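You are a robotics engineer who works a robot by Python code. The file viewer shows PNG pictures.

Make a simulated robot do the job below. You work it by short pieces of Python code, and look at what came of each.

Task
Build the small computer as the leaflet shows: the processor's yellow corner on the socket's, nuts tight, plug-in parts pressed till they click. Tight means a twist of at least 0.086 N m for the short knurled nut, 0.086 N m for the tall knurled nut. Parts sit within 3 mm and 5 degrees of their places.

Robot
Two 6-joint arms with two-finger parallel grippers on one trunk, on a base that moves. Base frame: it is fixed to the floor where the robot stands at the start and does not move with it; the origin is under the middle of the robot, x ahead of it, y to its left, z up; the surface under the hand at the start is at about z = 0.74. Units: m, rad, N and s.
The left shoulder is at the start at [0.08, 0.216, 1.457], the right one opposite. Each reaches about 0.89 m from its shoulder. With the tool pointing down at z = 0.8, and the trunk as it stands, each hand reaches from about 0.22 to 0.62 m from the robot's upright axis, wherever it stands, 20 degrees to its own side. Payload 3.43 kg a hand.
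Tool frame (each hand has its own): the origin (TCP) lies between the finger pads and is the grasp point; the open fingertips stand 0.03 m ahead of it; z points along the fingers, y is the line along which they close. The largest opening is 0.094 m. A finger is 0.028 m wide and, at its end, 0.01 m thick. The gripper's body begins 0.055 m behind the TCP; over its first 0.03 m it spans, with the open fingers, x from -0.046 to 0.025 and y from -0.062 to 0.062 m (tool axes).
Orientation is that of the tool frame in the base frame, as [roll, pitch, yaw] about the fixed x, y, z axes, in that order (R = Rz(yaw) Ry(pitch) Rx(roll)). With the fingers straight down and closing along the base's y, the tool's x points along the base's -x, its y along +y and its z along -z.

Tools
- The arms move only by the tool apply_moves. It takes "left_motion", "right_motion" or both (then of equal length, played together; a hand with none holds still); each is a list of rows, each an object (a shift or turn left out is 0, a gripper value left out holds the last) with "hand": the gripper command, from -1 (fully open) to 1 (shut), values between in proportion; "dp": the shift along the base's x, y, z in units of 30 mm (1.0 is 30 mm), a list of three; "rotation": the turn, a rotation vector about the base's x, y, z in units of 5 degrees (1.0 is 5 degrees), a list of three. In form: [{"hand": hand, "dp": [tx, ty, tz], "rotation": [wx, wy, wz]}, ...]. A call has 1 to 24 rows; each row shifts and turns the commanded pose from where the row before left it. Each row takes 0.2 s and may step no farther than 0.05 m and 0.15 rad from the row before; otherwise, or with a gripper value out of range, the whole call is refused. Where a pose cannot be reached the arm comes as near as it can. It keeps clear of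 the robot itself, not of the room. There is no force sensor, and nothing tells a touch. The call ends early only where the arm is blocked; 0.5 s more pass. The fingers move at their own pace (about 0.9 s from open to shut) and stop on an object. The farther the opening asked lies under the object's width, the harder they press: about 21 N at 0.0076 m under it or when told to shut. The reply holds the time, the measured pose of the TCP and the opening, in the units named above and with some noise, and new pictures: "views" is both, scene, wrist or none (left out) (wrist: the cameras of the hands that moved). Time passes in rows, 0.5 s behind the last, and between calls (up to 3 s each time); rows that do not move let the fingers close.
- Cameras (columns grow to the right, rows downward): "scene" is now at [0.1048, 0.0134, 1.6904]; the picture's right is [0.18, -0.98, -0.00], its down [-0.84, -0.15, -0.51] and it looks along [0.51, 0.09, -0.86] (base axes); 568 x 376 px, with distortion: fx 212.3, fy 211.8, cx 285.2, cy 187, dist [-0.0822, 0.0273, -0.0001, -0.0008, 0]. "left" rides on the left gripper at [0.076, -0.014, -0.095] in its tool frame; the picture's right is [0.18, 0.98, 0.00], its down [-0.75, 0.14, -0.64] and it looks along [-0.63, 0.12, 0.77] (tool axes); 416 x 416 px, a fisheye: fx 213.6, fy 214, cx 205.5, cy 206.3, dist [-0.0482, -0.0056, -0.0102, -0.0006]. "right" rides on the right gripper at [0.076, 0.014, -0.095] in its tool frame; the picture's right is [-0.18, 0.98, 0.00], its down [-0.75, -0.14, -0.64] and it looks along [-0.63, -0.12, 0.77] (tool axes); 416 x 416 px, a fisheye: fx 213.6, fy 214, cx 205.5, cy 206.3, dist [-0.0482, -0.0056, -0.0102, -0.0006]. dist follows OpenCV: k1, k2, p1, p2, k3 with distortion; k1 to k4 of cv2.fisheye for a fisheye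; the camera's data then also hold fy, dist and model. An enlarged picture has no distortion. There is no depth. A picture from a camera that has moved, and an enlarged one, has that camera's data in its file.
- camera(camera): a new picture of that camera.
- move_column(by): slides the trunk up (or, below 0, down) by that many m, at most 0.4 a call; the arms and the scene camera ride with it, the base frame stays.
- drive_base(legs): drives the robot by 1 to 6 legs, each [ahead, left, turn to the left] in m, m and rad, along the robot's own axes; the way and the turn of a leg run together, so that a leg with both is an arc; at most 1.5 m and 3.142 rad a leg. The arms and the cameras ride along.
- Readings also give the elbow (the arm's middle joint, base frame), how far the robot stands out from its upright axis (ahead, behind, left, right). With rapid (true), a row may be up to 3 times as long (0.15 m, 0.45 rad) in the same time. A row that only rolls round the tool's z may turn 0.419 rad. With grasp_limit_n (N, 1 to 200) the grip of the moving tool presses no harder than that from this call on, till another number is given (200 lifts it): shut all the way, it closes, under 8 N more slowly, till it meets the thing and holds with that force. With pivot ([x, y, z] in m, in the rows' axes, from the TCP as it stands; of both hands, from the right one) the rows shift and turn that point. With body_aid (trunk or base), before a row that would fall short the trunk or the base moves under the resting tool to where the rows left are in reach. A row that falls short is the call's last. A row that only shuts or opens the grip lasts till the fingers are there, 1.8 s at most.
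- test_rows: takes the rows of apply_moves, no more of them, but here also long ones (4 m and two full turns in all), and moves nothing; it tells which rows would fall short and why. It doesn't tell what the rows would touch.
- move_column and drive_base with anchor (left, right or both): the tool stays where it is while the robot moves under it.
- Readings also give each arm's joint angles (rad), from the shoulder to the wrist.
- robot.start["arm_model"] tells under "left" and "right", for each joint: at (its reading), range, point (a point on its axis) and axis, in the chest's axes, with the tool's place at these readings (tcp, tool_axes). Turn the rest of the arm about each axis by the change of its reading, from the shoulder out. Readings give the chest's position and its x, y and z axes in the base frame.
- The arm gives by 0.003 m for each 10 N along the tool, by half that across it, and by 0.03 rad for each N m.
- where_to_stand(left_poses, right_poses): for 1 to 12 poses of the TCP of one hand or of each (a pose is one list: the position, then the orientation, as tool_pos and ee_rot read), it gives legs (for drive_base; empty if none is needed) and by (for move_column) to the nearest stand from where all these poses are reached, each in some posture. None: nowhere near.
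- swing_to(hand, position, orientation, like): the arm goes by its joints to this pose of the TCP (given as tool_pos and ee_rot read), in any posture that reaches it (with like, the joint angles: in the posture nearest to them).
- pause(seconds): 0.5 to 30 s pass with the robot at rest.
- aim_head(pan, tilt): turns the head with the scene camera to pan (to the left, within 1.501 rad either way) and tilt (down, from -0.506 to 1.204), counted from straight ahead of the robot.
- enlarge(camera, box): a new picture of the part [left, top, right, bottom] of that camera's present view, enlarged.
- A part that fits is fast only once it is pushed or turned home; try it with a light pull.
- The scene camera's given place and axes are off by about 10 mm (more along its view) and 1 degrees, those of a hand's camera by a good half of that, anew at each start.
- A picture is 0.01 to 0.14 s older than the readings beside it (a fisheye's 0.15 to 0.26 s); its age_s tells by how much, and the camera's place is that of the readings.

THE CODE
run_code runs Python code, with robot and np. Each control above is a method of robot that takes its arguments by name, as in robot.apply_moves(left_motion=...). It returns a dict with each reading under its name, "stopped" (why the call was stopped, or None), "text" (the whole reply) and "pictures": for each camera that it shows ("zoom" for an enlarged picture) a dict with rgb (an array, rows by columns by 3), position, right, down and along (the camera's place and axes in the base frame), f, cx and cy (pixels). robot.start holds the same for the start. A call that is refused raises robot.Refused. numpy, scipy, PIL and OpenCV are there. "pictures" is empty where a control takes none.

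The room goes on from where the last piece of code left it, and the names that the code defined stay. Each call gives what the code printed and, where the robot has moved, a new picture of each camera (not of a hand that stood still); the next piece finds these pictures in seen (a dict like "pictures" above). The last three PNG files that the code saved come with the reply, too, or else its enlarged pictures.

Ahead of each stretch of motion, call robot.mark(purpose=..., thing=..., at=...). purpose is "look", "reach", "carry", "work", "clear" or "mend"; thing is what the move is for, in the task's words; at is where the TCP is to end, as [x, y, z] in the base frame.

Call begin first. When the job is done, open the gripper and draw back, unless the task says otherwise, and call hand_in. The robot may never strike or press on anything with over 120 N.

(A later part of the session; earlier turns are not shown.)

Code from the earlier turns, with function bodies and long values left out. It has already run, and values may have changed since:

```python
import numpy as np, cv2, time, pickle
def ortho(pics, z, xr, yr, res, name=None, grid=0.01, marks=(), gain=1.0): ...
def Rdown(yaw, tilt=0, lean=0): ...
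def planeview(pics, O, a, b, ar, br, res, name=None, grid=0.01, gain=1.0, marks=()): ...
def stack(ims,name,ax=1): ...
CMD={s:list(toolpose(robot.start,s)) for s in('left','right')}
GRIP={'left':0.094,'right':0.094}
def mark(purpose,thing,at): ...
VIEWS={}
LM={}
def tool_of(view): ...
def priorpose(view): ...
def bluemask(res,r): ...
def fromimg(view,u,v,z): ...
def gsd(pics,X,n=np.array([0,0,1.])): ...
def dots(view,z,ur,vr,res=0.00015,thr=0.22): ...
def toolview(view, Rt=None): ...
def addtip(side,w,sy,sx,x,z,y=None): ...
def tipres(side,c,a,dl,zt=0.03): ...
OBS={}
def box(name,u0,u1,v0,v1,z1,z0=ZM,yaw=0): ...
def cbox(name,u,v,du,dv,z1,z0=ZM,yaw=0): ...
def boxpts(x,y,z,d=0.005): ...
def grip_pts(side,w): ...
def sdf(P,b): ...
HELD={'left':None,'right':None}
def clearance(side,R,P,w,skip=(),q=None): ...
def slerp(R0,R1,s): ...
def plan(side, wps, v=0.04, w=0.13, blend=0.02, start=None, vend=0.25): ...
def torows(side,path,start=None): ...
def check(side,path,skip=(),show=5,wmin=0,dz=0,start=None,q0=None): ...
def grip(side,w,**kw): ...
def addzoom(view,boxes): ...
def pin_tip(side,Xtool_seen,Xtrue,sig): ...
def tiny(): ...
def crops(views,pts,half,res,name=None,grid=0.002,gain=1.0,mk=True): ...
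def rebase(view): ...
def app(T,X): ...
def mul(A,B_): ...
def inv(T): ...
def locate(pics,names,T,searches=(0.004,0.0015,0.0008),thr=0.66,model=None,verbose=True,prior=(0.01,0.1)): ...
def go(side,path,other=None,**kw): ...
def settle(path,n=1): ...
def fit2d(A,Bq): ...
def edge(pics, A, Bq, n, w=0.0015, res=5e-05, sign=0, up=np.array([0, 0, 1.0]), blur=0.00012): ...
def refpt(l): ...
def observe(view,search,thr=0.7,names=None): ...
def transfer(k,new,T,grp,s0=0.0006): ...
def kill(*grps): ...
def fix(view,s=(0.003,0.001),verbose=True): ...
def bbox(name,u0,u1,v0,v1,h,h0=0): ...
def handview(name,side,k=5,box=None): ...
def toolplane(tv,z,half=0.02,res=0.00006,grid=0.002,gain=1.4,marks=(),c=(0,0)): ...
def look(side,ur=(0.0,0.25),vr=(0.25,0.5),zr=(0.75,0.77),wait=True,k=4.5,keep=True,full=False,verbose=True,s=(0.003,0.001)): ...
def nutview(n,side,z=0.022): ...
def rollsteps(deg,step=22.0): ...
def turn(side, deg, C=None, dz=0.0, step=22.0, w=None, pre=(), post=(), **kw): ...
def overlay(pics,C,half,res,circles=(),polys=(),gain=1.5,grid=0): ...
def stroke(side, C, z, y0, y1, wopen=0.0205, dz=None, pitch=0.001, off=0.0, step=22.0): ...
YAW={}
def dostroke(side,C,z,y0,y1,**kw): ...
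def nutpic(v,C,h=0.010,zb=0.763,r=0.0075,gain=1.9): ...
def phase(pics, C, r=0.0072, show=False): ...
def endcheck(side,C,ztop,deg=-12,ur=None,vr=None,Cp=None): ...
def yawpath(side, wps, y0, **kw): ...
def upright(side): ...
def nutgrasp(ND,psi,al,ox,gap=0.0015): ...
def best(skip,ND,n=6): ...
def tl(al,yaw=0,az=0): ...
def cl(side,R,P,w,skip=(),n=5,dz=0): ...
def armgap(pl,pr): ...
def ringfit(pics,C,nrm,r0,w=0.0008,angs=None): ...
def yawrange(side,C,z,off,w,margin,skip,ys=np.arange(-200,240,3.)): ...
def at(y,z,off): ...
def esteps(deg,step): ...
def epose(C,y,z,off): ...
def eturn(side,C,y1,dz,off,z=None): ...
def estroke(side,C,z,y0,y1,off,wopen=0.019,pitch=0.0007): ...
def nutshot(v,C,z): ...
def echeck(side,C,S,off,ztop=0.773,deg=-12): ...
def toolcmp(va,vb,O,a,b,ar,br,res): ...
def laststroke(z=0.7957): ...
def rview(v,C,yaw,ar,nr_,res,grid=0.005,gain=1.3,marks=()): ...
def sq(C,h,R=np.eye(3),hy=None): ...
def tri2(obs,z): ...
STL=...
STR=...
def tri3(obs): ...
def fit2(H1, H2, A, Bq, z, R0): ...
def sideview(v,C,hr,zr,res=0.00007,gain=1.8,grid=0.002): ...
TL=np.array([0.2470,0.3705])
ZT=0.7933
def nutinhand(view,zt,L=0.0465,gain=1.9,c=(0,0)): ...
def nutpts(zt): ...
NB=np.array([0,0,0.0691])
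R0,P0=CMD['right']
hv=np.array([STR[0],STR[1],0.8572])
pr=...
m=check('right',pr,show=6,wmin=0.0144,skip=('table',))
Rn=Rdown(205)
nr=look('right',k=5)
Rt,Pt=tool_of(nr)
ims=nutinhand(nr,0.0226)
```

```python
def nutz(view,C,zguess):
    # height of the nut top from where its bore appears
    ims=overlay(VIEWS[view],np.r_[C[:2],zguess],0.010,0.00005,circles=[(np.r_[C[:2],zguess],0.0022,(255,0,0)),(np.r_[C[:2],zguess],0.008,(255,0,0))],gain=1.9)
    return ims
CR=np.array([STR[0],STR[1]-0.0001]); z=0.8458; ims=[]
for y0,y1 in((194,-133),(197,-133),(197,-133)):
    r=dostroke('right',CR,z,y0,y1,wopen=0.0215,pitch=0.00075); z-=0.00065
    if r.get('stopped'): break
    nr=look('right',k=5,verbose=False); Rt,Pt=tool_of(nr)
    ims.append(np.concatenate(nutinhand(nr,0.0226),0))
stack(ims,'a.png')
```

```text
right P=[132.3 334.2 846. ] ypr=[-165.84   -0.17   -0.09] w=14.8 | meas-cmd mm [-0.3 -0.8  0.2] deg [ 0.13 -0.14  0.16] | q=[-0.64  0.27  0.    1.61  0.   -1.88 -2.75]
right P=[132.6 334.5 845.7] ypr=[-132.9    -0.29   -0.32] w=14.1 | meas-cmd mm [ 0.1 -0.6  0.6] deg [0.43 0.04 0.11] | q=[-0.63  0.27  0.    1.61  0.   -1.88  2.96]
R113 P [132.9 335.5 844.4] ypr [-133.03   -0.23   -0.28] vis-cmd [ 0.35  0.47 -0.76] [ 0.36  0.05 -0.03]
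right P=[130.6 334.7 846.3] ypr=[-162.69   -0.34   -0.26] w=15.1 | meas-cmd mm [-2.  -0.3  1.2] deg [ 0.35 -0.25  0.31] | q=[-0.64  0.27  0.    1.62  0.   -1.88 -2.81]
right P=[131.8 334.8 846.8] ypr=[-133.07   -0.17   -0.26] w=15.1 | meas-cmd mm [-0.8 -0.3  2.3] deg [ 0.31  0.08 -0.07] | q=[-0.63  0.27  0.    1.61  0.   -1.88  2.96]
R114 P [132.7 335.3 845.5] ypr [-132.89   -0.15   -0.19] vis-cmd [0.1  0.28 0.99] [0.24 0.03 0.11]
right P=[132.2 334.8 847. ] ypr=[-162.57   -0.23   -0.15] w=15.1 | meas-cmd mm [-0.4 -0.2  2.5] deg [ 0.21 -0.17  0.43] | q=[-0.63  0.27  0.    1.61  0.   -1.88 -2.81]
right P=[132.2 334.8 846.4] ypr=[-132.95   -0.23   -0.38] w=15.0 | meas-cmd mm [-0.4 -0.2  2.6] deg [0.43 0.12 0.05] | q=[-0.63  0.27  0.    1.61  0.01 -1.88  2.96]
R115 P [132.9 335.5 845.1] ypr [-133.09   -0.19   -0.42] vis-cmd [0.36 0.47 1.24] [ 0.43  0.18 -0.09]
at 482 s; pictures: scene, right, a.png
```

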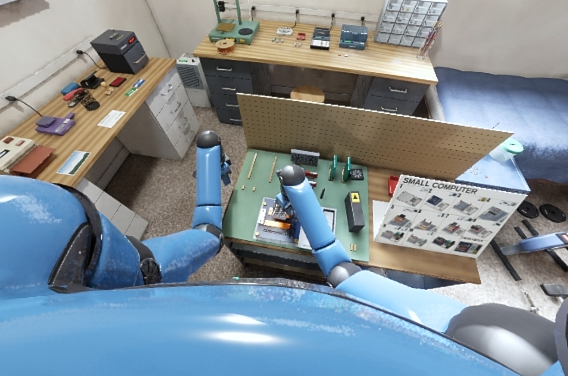

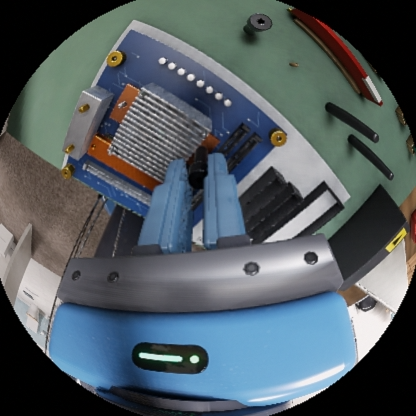

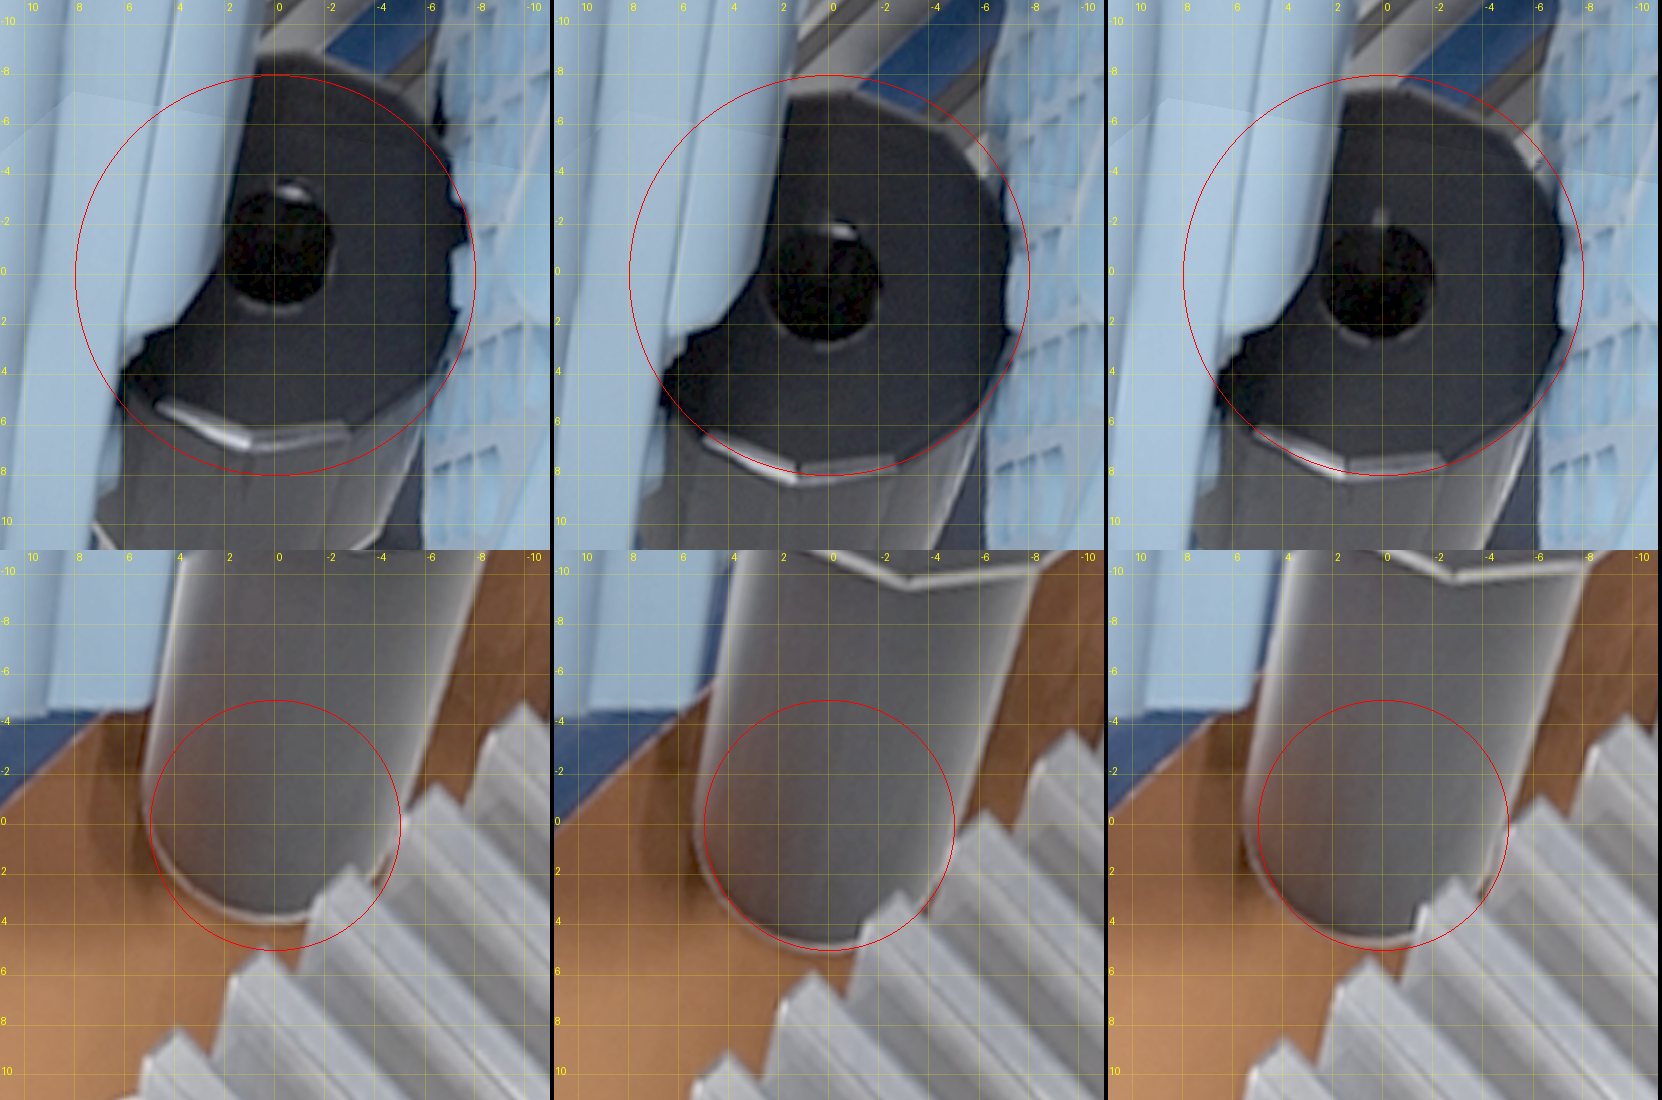

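```python
r=dostroke('right',CR,0.8436,199,-10,wopen=0.0215,pitch=0.0006)
n0,n1=endcheck('right',CR,0.8213,Cp=CR)
```

```text
right P=[132.9 334.7 845.9] ypr=[-160.51   -0.     -0.44] w=14.0 | meas-cmd mm [ 0.3 -0.3  2.3] deg [0.41 0.14 0.49] | q=[-0.63  0.28  0.    1.61  0.01 -1.88 -2.85]
right P=[133.2 334.7 845.4] ypr=[-9.82 -0.23 -0.38] w=13.9 | meas-cmd mm [ 0.7 -0.4  2.1] deg [-0.33  0.29  0.18] | q=[-0.64  0.28  0.    1.6  -0.   -1.89  0.81]
R116 P [133.4 335.1 845.6] ypr [-9.83 -0.14 -0.31] vis-cmd [0.84 0.08 2.39] [-0.28  0.2   0.17]
right P=[131.9 334.9 845.3] ypr=[-21.4   -0.11  -0.32] w=15.1 | meas-cmd mm [-0.7 -0.2  2. ] deg [-0.26  0.22  0.6 ] | q=[-0.64  0.28  0.    1.6  -0.   -1.89  1.01]
R117 P [132.6 335.1 845.5] ypr [-21.5   -0.09  -0.29] vis-cmd [0.09 0.09 2.26] [-0.24  0.19  0.5 ]
facet phase [13.89  0.33] [14.04  0.34] turned 0.1 of -12.0
at 492 s; pictures: scene, right, a.png
```

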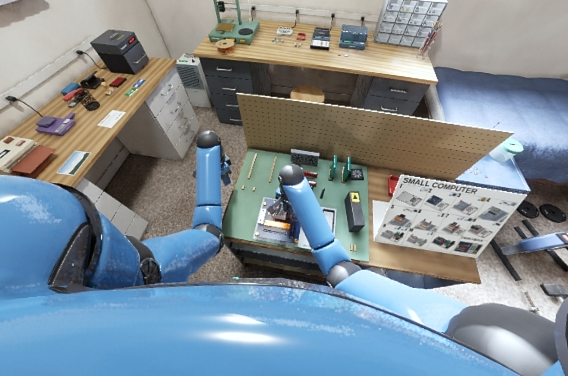

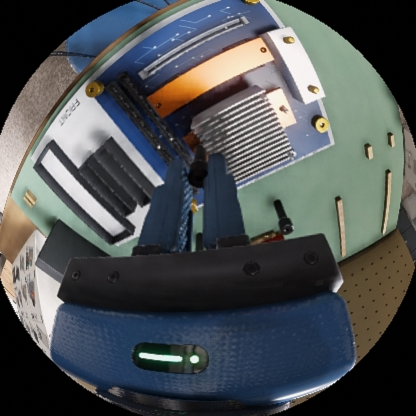

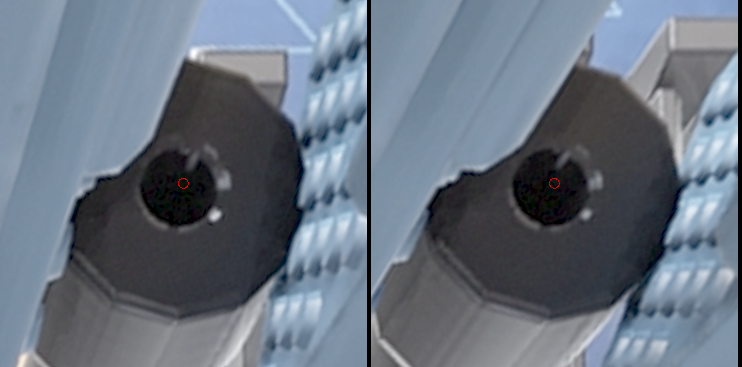

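```python
rebase(n1)
cbox('tnR',STR[0],STR[1],0.016,0.016,0.8215)
R0,P0=CMD['right']; y=YAW['right']; print(y)
GRIP['right']=0.026
gz=ZT+0.0220
pr=settle(yawpath('right',[dict(P=P0+[0.001,0,0.0155],y=y+2,v=0.012,b=0.006),dict(P=[0.225,0.362,0.858],y=35,w=0.028,b=0.015),dict(P=[*TL,0.842],y=45,b=0.008),dict(P=[*TL,gz],y=45,v=0.014)],y,w=0.14))
m=check('right',pr,show=6)
GRIP['right']=0.0
g=armgap([(CMD['left'][1],CMD['left'][0],0.03)],pr)
if m>0.002 and g>0.03:
    mark('clear','tall knurled nut',P0+[0,0,0.015])
    go('right',[(P0,R0,0.026)])
    mark('reach','tall knurled nut',[*TL,gz])
    go('right',pr); YAW['right']=45
    nr=look('right',ur=(0.10,0.36),vr=(0.2,0.46),zr=(0.745,0.80),k=5)
    Rt,Pt=tool_of(nr)
    a=overlay(VIEWS[nr],[*TL,ZT],0.018,0.00006,circles=[([*TL,ZT],0.008,(255,0,0)),([*Pt[:2],ZT],0.001,(0,255,255))],gain=1.8)
    stack([a],'a.png')
```

```text
rebase right P [132.6 335.1 845.5] ypr [-21.5   -0.09  -0.29] shift mm [0.1 0.1 2.3] deg [-0.24  0.19  0.5 ]
-22
rows 14 unreached [] q end [-0.57  0.64  0.    0.93  0.   -1.57 -0.22] min q4 0.93 min q6 -1.92
 clear: ['f-/tnR 2.6@0', 'f+/tallL 2.7@11', 'f-/tallL 2.7@11', 'f+/tnR 2.7@0', 'f+/hp1 9.3@0', 'f+/hs 16.3@0']
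arm gap 114 mm at row 0
right P=[132.2 334.9 844.9] ypr=[-21.57  -0.17  -0.26] w=25.7 | meas-cmd mm [-0.5 -0.2 -0.6] deg [ 0.06  0.07 -0.06] | q=[-0.64  0.28  0.    1.6  -0.   -1.89  1.01]
right P=[246.6 369.2 814.4] ypr=[44.73  0.06  0.26] w=27.7 | meas-cmd mm [-0.4 -1.3 -0.9] deg [ 0.23  0.15 -0.27] | q=[-0.56  0.63  0.    0.95  0.   -1.58 -0.22]
R118 n 6 inl 5 med mm 0.28 vs reading [ 0.2  0.8  0.1  0.5 -0.2  0.4] sd [0.17 0.17 0.18]
R118 P [247.  370.  814.6] ypr [44.72  0.2   0.27] vis-cmd [-0.01 -0.53 -0.74] [ 0.33  0.05 -0.28]
at 496 s; pictures: scene, right, a.png
```

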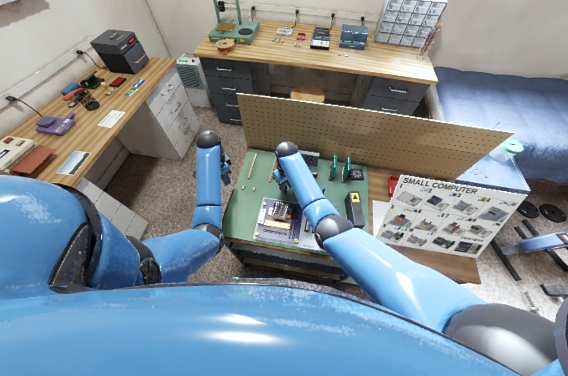

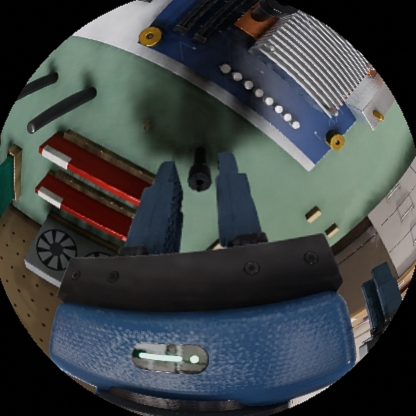

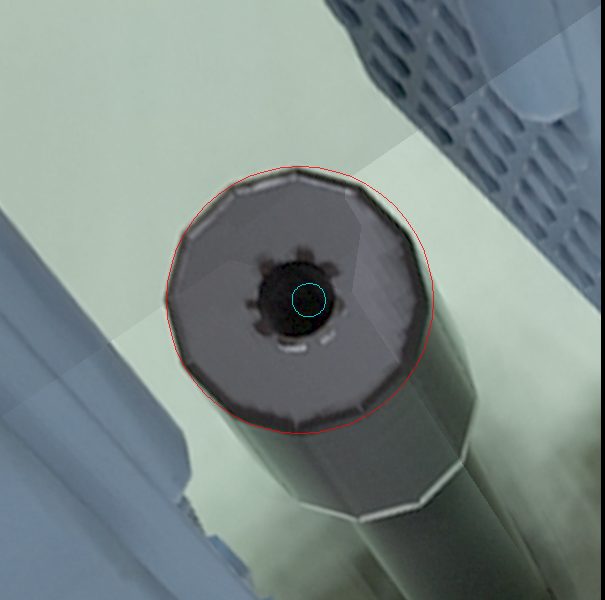

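```python
kill('tallL'); OBS.pop('tallL')
Rr,Pr=CMD['right']; Pr2=Pr+[0,0.0007,0.0006]
go('right',[(Pr2,Rr,0.022),(Pr2,Rr,0.0)])
nr=look('right',ur=(0.10,0.36),vr=(0.2,0.46),zr=(0.745,0.80),k=5)
Rt,Pt=tool_of(nr); zt=Pt[2]-ZT; print(zt)
ims=nutinhand(nr,zt)
rebase(nr); HELD['right']=nutpts(zt); NB=np.array([0,0,zt+0.0465])
R0,P0=CMD['right']; hv=np.array([STL[0]+0.0005,STL[1]+0.0005,0.7885+NB[2]])
pr=settle(yawpath('right',[dict(P=P0+[0,0,0.015],y=46,v=0.015,b=0.008),dict(P=[0.232,0.385,0.864],y=65,b=0.02),dict(P=[0.170,0.420,0.864],y=105,b=0.015),dict(P=hv+[0.002,0.001,0.005],y=123,b=0.005),dict(P=hv,y=125,v=0.008)],45,v=0.032,w=0.14))
m=check('right',pr,show=6,wmin=0.0144,skip=('table',))
g=armgap([(CMD['left'][1],CMD['left'][0],0.03)],pr)
stack(ims,'a.png')
```

```text
right P=[245.4 369.6 816.6] ypr=[44.73  0.06  0.26] w=14.9 | meas-cmd mm [-1.6 -1.6  0.7] deg [ 0.23  0.15 -0.27] | q=[-0.56  0.63  0.    0.94  0.   -1.58 -0.21]
R119 n 5 inl 4 med mm 0.20 vs reading [ 1.2  1.5 -0.5  0.5 -0.4  0.4] sd [0.17 0.17 0.18]
R119 P [247.1 371.  815.6] ypr [44.7   0.19  0.26] vis-cmd [ 0.11 -0.23 -0.26] [ 0.32  0.05 -0.3 ]
0.022335800205662726
rebase right P [247.1 371.  815.6] ypr [44.7   0.19  0.26] shift mm [ 0.1 -0.2 -0.3] deg [ 0.32  0.05 -0.3 ]
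rows 14 unreached [] q end [-0.76  0.43  0.    1.41  0.   -1.84 -1.42] min q4 0.95 min q6 -1.85
 clear: ['held/hsL 3.2@12', 'held/hs 5.5@12', 'held/io 8.9@12', 'held/hp0 11.8@9', 'held/hstab 13.5@12', 'f+/hp2 18.4@13']
arm gap 80 mm at row 11
at 498 s; pictures: scene, right, a.png
```

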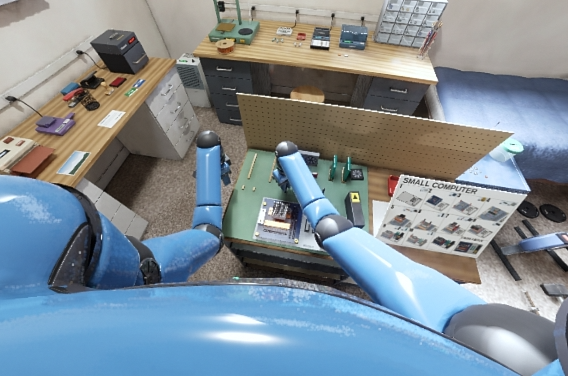

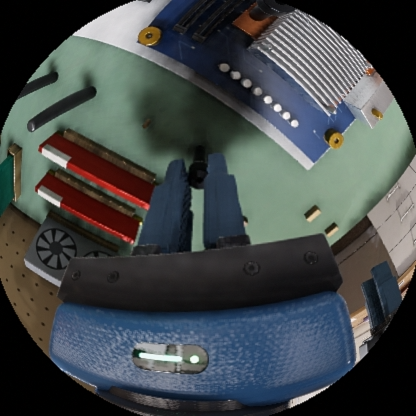

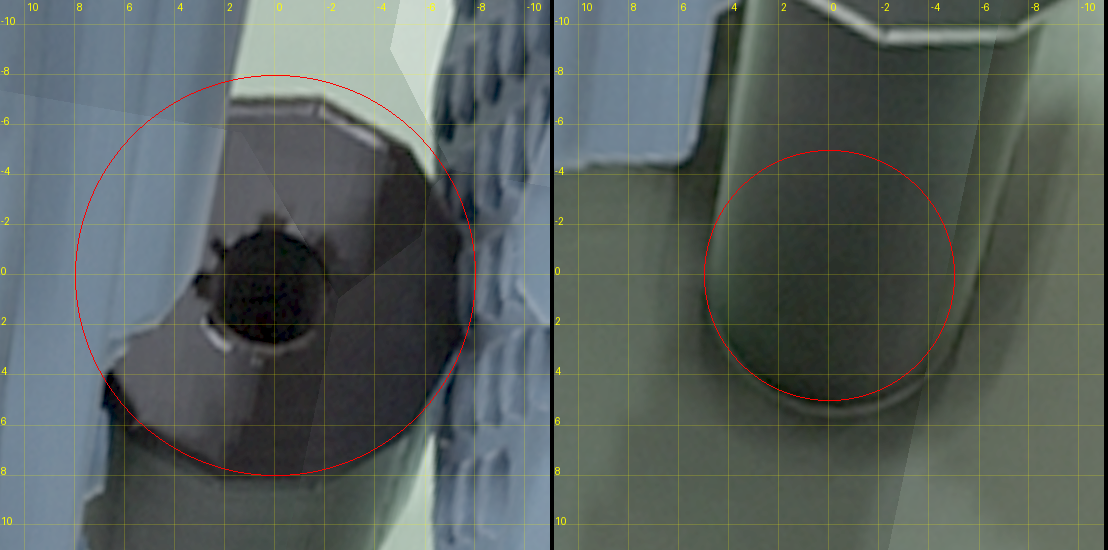

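```python
NB=np.array([0.0004,-0.0002,zt+0.0465])
mark('carry','tall knurled nut',hv)
go('right',pr); YAW['right']=125
nr=look('right',k=5); Rt,Pt=tool_of(nr); print((Pt+Rt@NB-STL)*1000)
nl=look('left',wait=False,k=6)
ims=nutinhand(nr,zt,c=(0.0004,-0.0002))
ims.append(overlay(VIEWS[nl],STL,0.011,0.00004,circles=[(STL,0.0018,(0,255,255)),(Pt+Rt@NB,0.005,(255,0,0))]))
stack(ims,'a.png')
```

```text
right P=[131.8 413.4 857.4] ypr=[125.    -0.11   0.15] w=14.9 | meas-cmd mm [-1.  -0.4  0.1] deg [-0.18  0.06  0.  ] | q=[-0.76  0.43  0.    1.42 -0.   -1.85 -1.42]
R120 n 16 inl 15 med mm 0.05 vs reading [ 1.   1.   0.2  0.7 -0.1  0.8] sd [0.16 0.16 0.12]
R120 P [133.3 414.3 857.3] ypr [125.02  -0.07   0.05] vis-cmd [ 0.43  0.51 -0.04] [-0.09  0.01  0.02]
[1.3178 0.694  5.1879]
L121 n 4 inl 4 med mm 0.17 vs reading [ 1.7  0.5 -0.4  0.  -0.6  1.7] sd [0.28 0.33 0.34]
L121 P [214.2 624.1 849.6] ypr [-39.82   0.41  -0.39] vis-cmd [-0.83 -0.88 -0.38] [-0.56 -0.06  0.18]
at 502 s; pictures: scene, right, a.png
```

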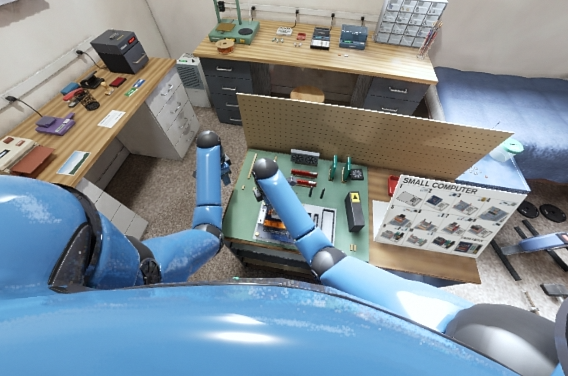

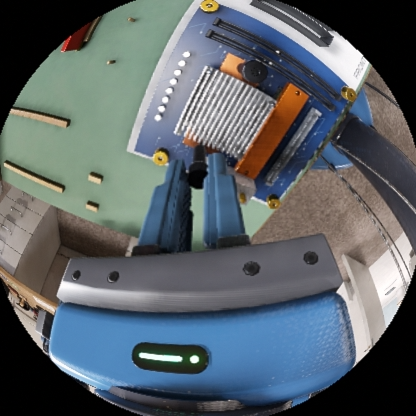

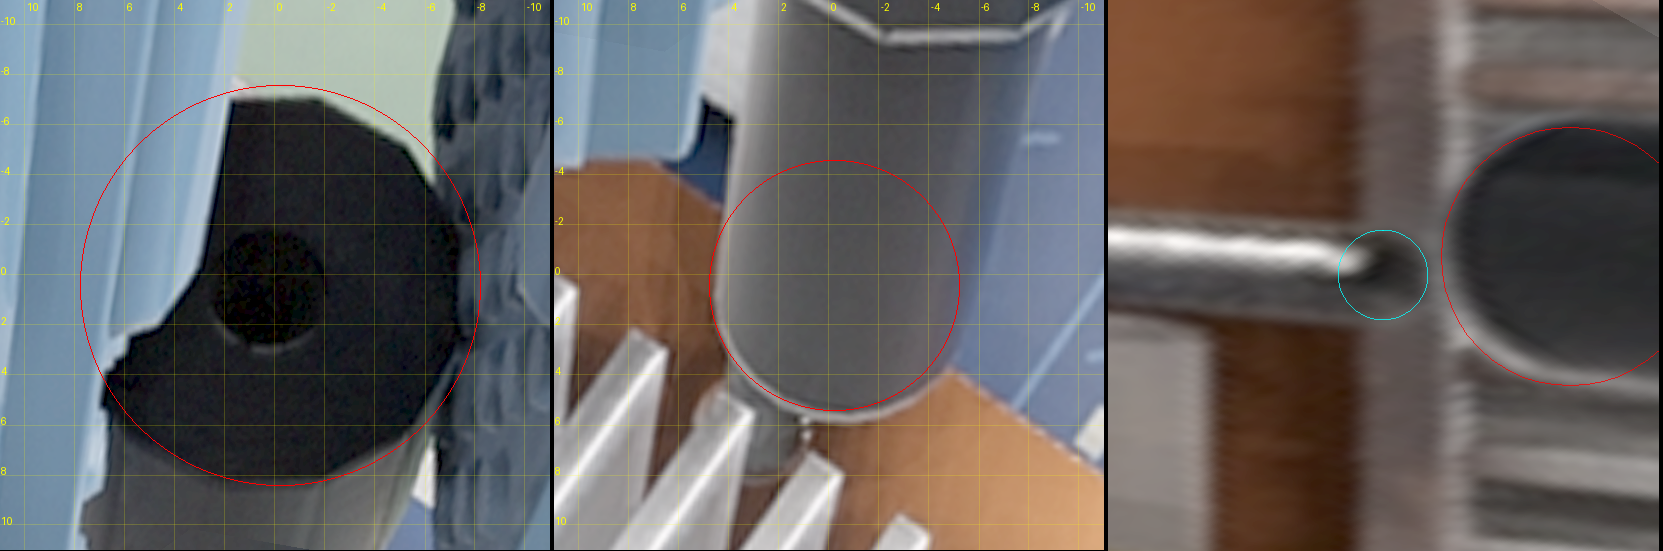

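```python
NB=np.array([0.0007,-0.0005,zt+0.0465]); rebase(nr)
Rn=Rdown(125); c=STL[:2]-(Rn@NB)[:2]+[0.0002,0.0001]
go('right',settle(plan('right',[dict(P=[*c,0.7865+NB[2]],R=Rn,v=0.0015,b=0.0004),dict(P=[*c,0.7778+NB[2]],v=0.003)])))
nr=look('right',k=5); Rt,Pt=tool_of(nr); print((Pt+Rt@NB-STL)*1000, (Pt+Rt@NB)[2])
nl=look('left',wait=False,k=6)
ims=nutinhand(nr,zt,c=(0.0007,-0.0005))
ims.append(overlay(VIEWS[nl],np.r_[STL[:2],0.778],0.011,0.00004,circles=[(np.r_[STL[:2],0.7748],0.0018,(0,255,255)),(Pt+Rt@NB,0.005,(255,0,0))]))
stack(ims,'a.png')
```

```text
rebase right P [133.3 414.3 857.3] ypr [125.02  -0.07   0.05] shift mm [ 0.4  0.5 -0. ] deg [-0.09  0.01  0.02]
right P=[130.2 413.4 847.6] ypr=[124.95  -0.29  -0.44] w=14.9 | meas-cmd mm [-1.5 -0.3  1. ] deg [ 0.01 -0.52 -0.05] | q=[-0.77  0.41  0.    1.41 -0.01 -1.82 -1.42]
R122 n 16 inl 15 med mm 0.06 vs reading [ 0.8  0.4 -0.4 -0.2 -0.3  0.3] sd [0.16 0.16 0.12]
R122 P [131.8 413.7 846.8] ypr [124.93  -0.29  -0.42] vis-cmd [ 0.12 -0.03  0.13] [ 0.   -0.51 -0.07]
[ 0.9345  0.07   -5.3302] 0.777939309126661
L123 n 4 inl 4 med mm 0.20 vs reading [ 2.   0.3 -0.4 -0.  -0.7  2. ] sd [0.28 0.36 0.36]
L123 P [214.7 623.9 849.5] ypr [-39.86   0.41  -0.39] vis-cmd [-0.34 -1.06 -0.52] [-0.57 -0.06  0.14]
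at 504 s; pictures: scene, right, a.png
```

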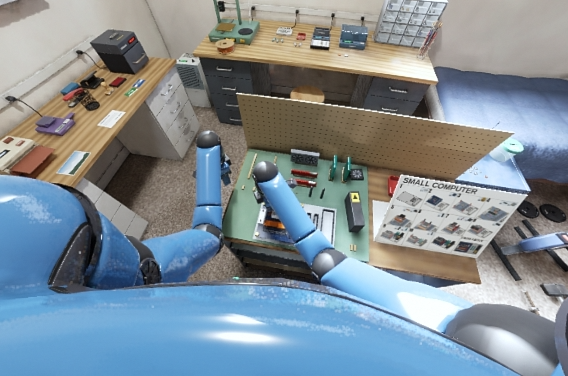

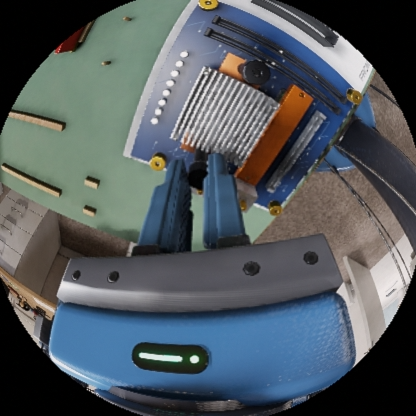

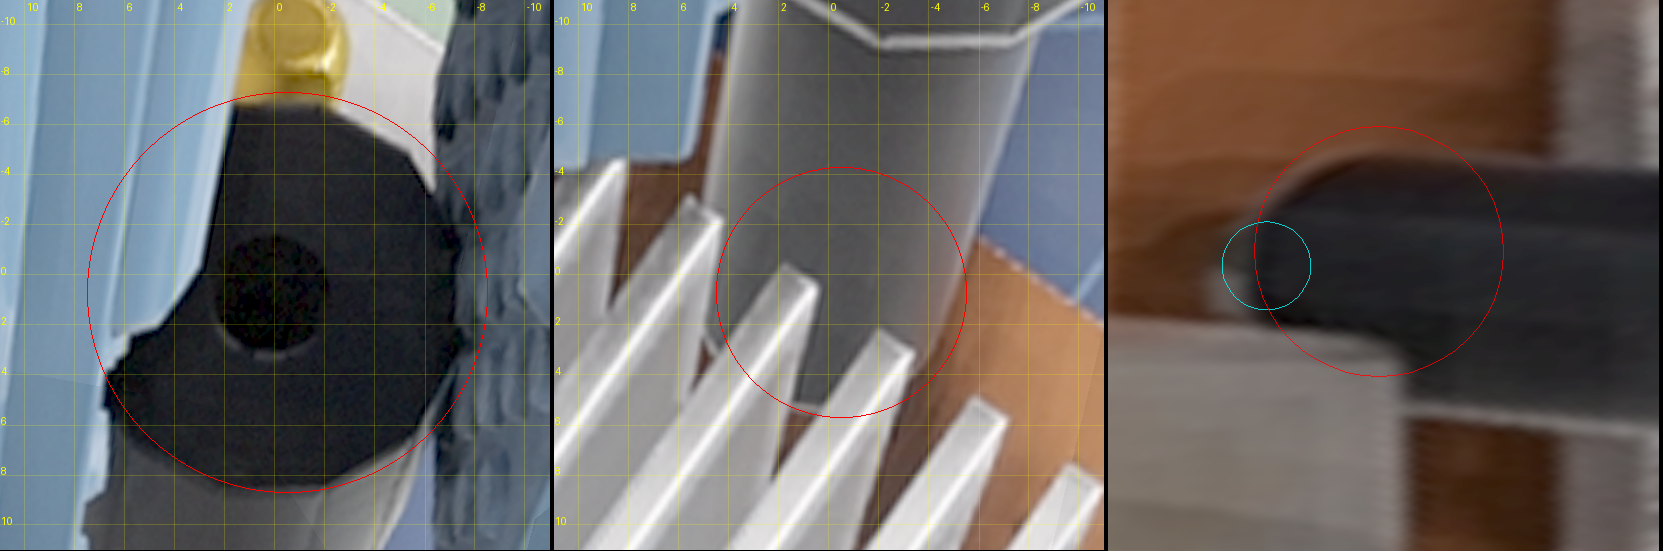

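```python
HELD['right']=None; CL=np.array([STL[0]-0.0001,STL[1]-0.0001])
mark('work','tall knurled nut',[CL[0],CL[1],0.844])
go('right',turn('right',-250,C=CL,dz=-0.0008)); YAW['right']=-125
nr=look('right',k=5,verbose=False); ims=[np.concatenate(nutinhand(nr,0.0226),0)]; z=0.8458
for y0,y1 in((205,-125),(205,-125),(205,-125)):
    r=dostroke('right',CL,z,y0,y1,wopen=0.0215,pitch=0.00075); z-=0.00065
    if r.get('stopped'): break
    nr=look('right',k=5,verbose=False); Rt,Pt=tool_of(nr)
    ims.append(np.concatenate(nutinhand(nr,0.0226),0))
stack([cv2.resize(i,None,fx=0.75,fy=0.75) for i in ims],'a.png')
```

```text
right P=[130.6 412.3 845.9] ypr=[-124.93   -0.4    -0.21] w=14.9 | meas-cmd mm [-1.3 -0.2  0.1] deg [ 0.45 -0.06  0.07] | q=[-0.76  0.41  0.    1.41  0.   -1.81  2.94]
R124 P [131.9 412.9 846.1] ypr [-125.37   -0.43   -0.15] vis-cmd [-0.09  0.31  0.24] [ 0.44 -0.12 -0.37]
right P=[130.8 412.4 845.7] ypr=[-154.9    -0.06   -0.44] w=14.6 | meas-cmd mm [-1.4 -0.8 -0.1] deg [0.42 0.13 0.1 ] | q=[-0.76  0.42  0.    1.4   0.   -1.81 -2.82]
right P=[130.8 412.7 844.5] ypr=[-125.16   -0.34   -0.09] w=14.4 | meas-cmd mm [-1.4 -0.5 -0.6] deg [ 0.33 -0.12 -0.16] | q=[-0.76  0.41  0.    1.4   0.   -1.81  2.95]
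R125 P [132.1 413.3 844.6] ypr [-125.14   -0.26   -0.05] vis-cmd [-0.15  0.06 -0.53] [ 0.24 -0.11 -0.14]
right P=[131.8 412.1 844.7] ypr=[-155.01   -0.52    0.09] w=14.5 | meas-cmd mm [-0.5 -1.1 -0.4] deg [ 0.14 -0.51 -0.01] | q=[-0.76  0.41  0.    1.41 -0.   -1.81 -2.81]
right P=[131.9 412.6 845.5] ypr=[-125.22   -0.52   -0.21] w=14.4 | meas-cmd mm [-0.3 -0.6  1. ] deg [ 0.54 -0.13 -0.22] | q=[-0.76  0.41  0.    1.41  0.   -1.81  2.95]
R126 P [132.2 413.4 844.9] ypr [-125.18   -0.49   -0.12] vis-cmd [-0.01  0.23  0.43] [ 0.48 -0.18 -0.18]
right P=[132.  412.8 845.6] ypr=[-155.24   -0.06   -0.03] w=15.2 | meas-cmd mm [-0.2 -0.4  1.1] deg [ 0.05 -0.04 -0.24] | q=[-0.76  0.42  0.    1.4   0.   -1.81 -2.81]
right P=[132.  412.7 845. ] ypr=[-124.99   -0.23   -0.38] w=15.2 | meas-cmd mm [-0.2 -0.5  1.2] deg [0.4  0.18 0.01] | q=[-0.76  0.41  0.    1.4   0.01 -1.81  2.94]
R127 P [132.4 413.6 844.1] ypr [-124.91   -0.21   -0.24] vis-cmd [0.11 0.34 0.33] [0.31 0.08 0.09]
at 536 s; pictures: scene, right, a.png
```

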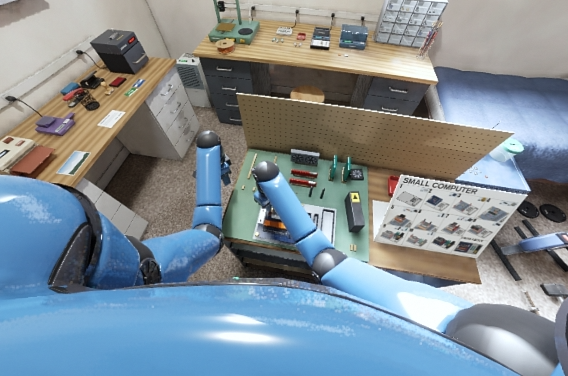

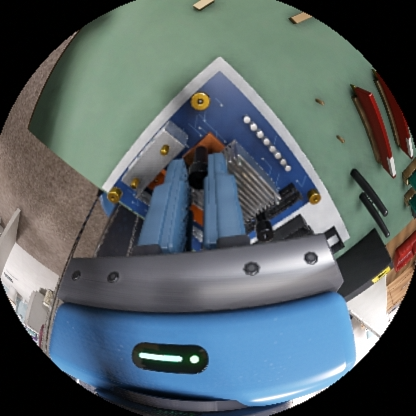

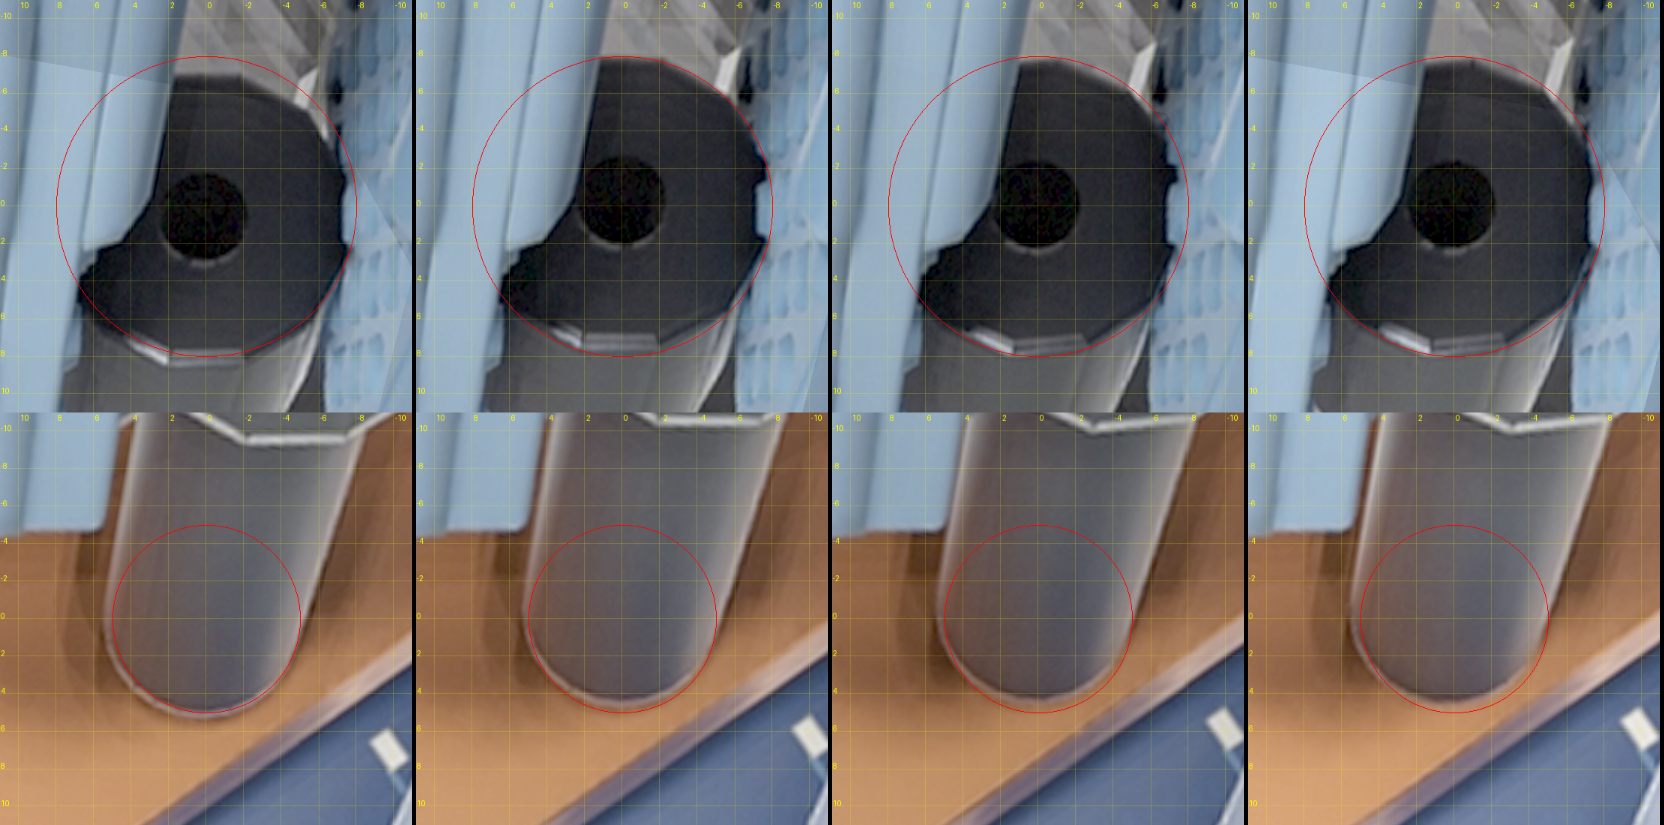

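```python
r=dostroke('right',CL,0.8438,210,-70,wopen=0.0215,pitch=0.0005)
n0,n1=endcheck('right',CL,0.8210,Cp=CL)
```

```text
right P=[131.5 412.6 845.5] ypr=[-149.85    0.11    0.02] w=14.7 | meas-cmd mm [-0.7 -0.6  1.7] deg [-0.08  0.09  0.15] | q=[-0.76  0.42  0.    1.4   0.   -1.82 -2.9 ]
right P=[131.2 413.5 844.9] ypr=[-70.04  -0.11  -0.21] w=14.2 | meas-cmd mm [-1.1  0.3  1.5] deg [ 0.04  0.23 -0.04] | q=[-0.76  0.42  0.    1.39  0.   -1.82  1.99]
R128 P [132.1 414.2 845.2] ypr [-70.05  -0.05  -0.24] vis-cmd [-0.14  0.96  1.76] [-0.03  0.24 -0.05]
right P=[131.4 413.6 845.1] ypr=[-81.56  -0.11  -0.26] w=14.9 | meas-cmd mm [-0.9  0.3  1.7] deg [0.08 0.28 0.44] | q=[-0.76  0.42  0.    1.39  0.   -1.82  2.19]
R129 P [132.2 414.2 845.5] ypr [-81.71  -0.05  -0.23] vis-cmd [-0.04  1.03  2.06] [0.01 0.24 0.29]
facet phase [0.71 0.41] [1.44 0.44] turned 0.7 of -12.0
at 546 s; pictures: scene, right, a.png
```

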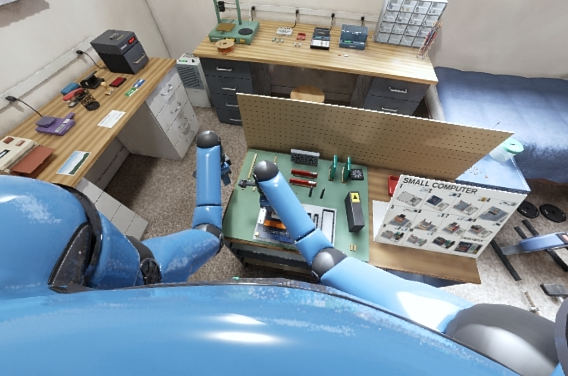

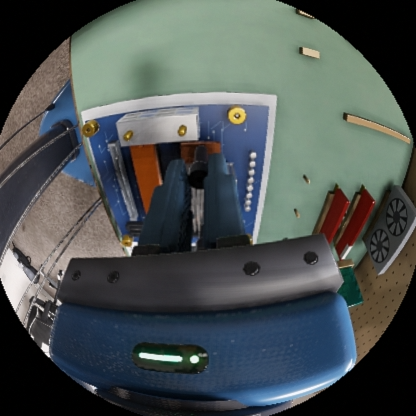

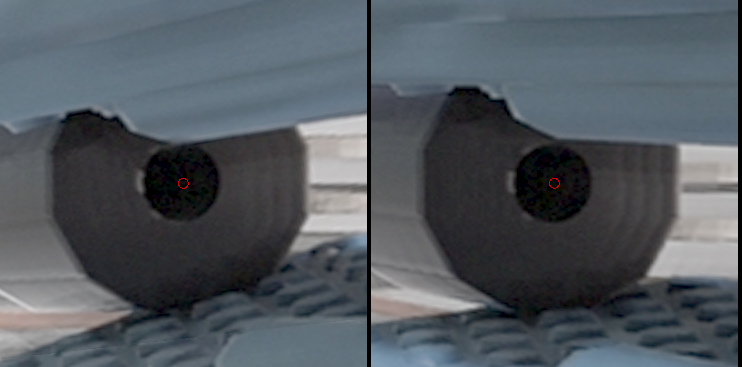

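```python
cbox('tnL',STL[0],STL[1],0.016,0.016,0.8215)
ims=[ortho(VIEWS[v],0.783,(0.275,0.365),(0.22,0.38),0.00017,gain=1.3) for v in ('R107','R118','R106','L3')]
stack([np.concatenate(ims[:2],1),np.concatenate(ims[2:],1)],'a.png',0)
print({k:np.round(l['X']*1000,1) for k,l in LM.items() if k.startswith('ram')})
```

```text
{'ram1': array([346.7, 275.5, 782.7]), 'ram2': array([296.9, 275.4, 782.8])}
at 546 s; pictures: a.png
```

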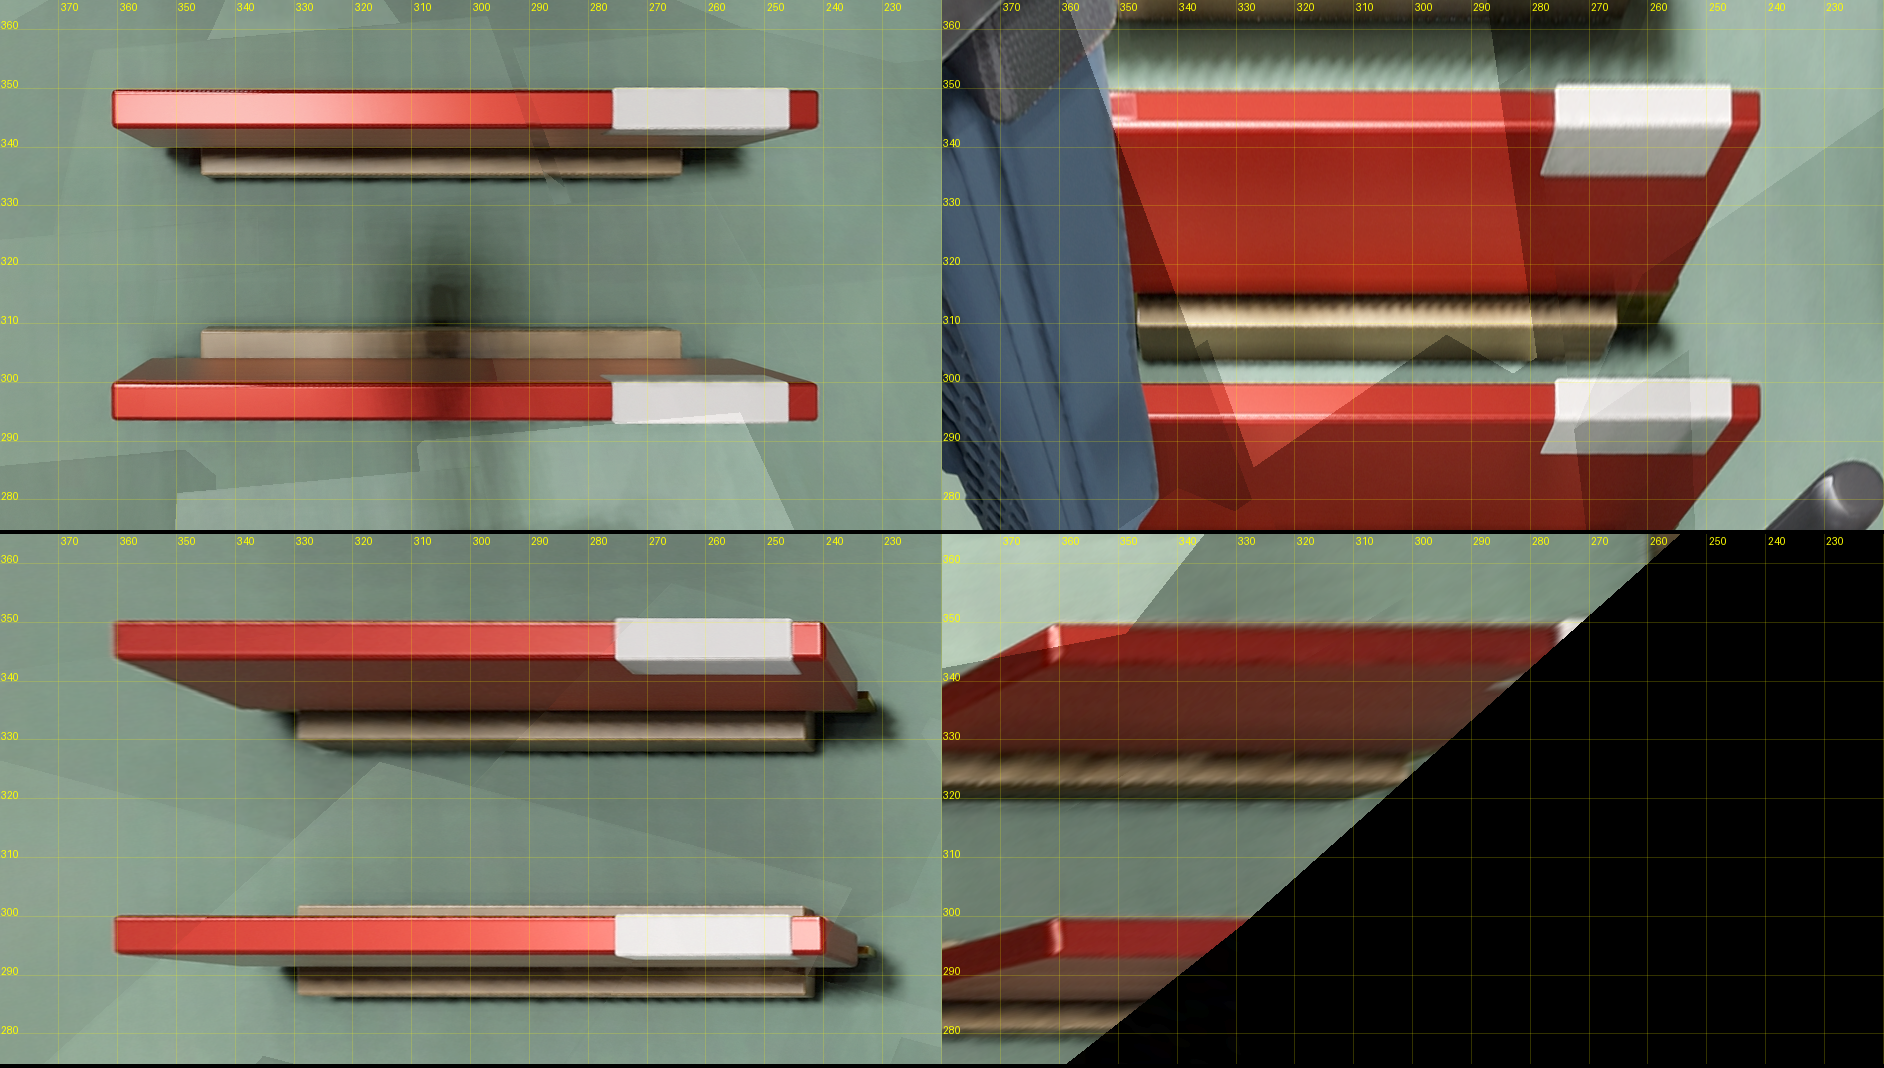

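```python
def side_u(v,u,vr,zr,res=0.00012,gain=1.6): return planeview(VIEWS[v],[u,0,0],[0,0,1],[0,1,0],(zr[1],zr[0]),(vr[1],vr[0]),res,grid=0.005,gain=gain)
nr=look('right',wait=False,k=6,ur=(0.1,0.45),vr=(0.2,0.45),zr=(0.745,0.83))
ims=[side_u(v,u,(0.23,0.37),(0.742,0.79)) for v,u in ((nr,0.2934),('R118',0.2934),('R118',0.3434),('L105',0.2934),('R127',0.2934),('R50',0.2934))]
stack([np.concatenate(ims[i:i+3],0) for i in (0,3)],'a.png')
ims=[ortho(VIEWS[v],0.7718,(0.03,0.18),(0.293,0.328),0.0001,gain=1.9,grid=0.005) for v in ('R78','R95','R98','R116','R50')]
stack(ims,'b.png')
```

```text
R130 n 6 inl 5 med mm 0.11 vs reading [ 1.2  0.9 -0.4  0.1 -0.1  0. ] sd [0.19 0.18 0.2 ]
R130 P [132.2 414.2 845.2] ypr [-81.72  -0.04  -0.25] vis-cmd [-0.07  0.97  1.81] [-0.    0.25  0.28]
at 546 s; pictures: b.png
```

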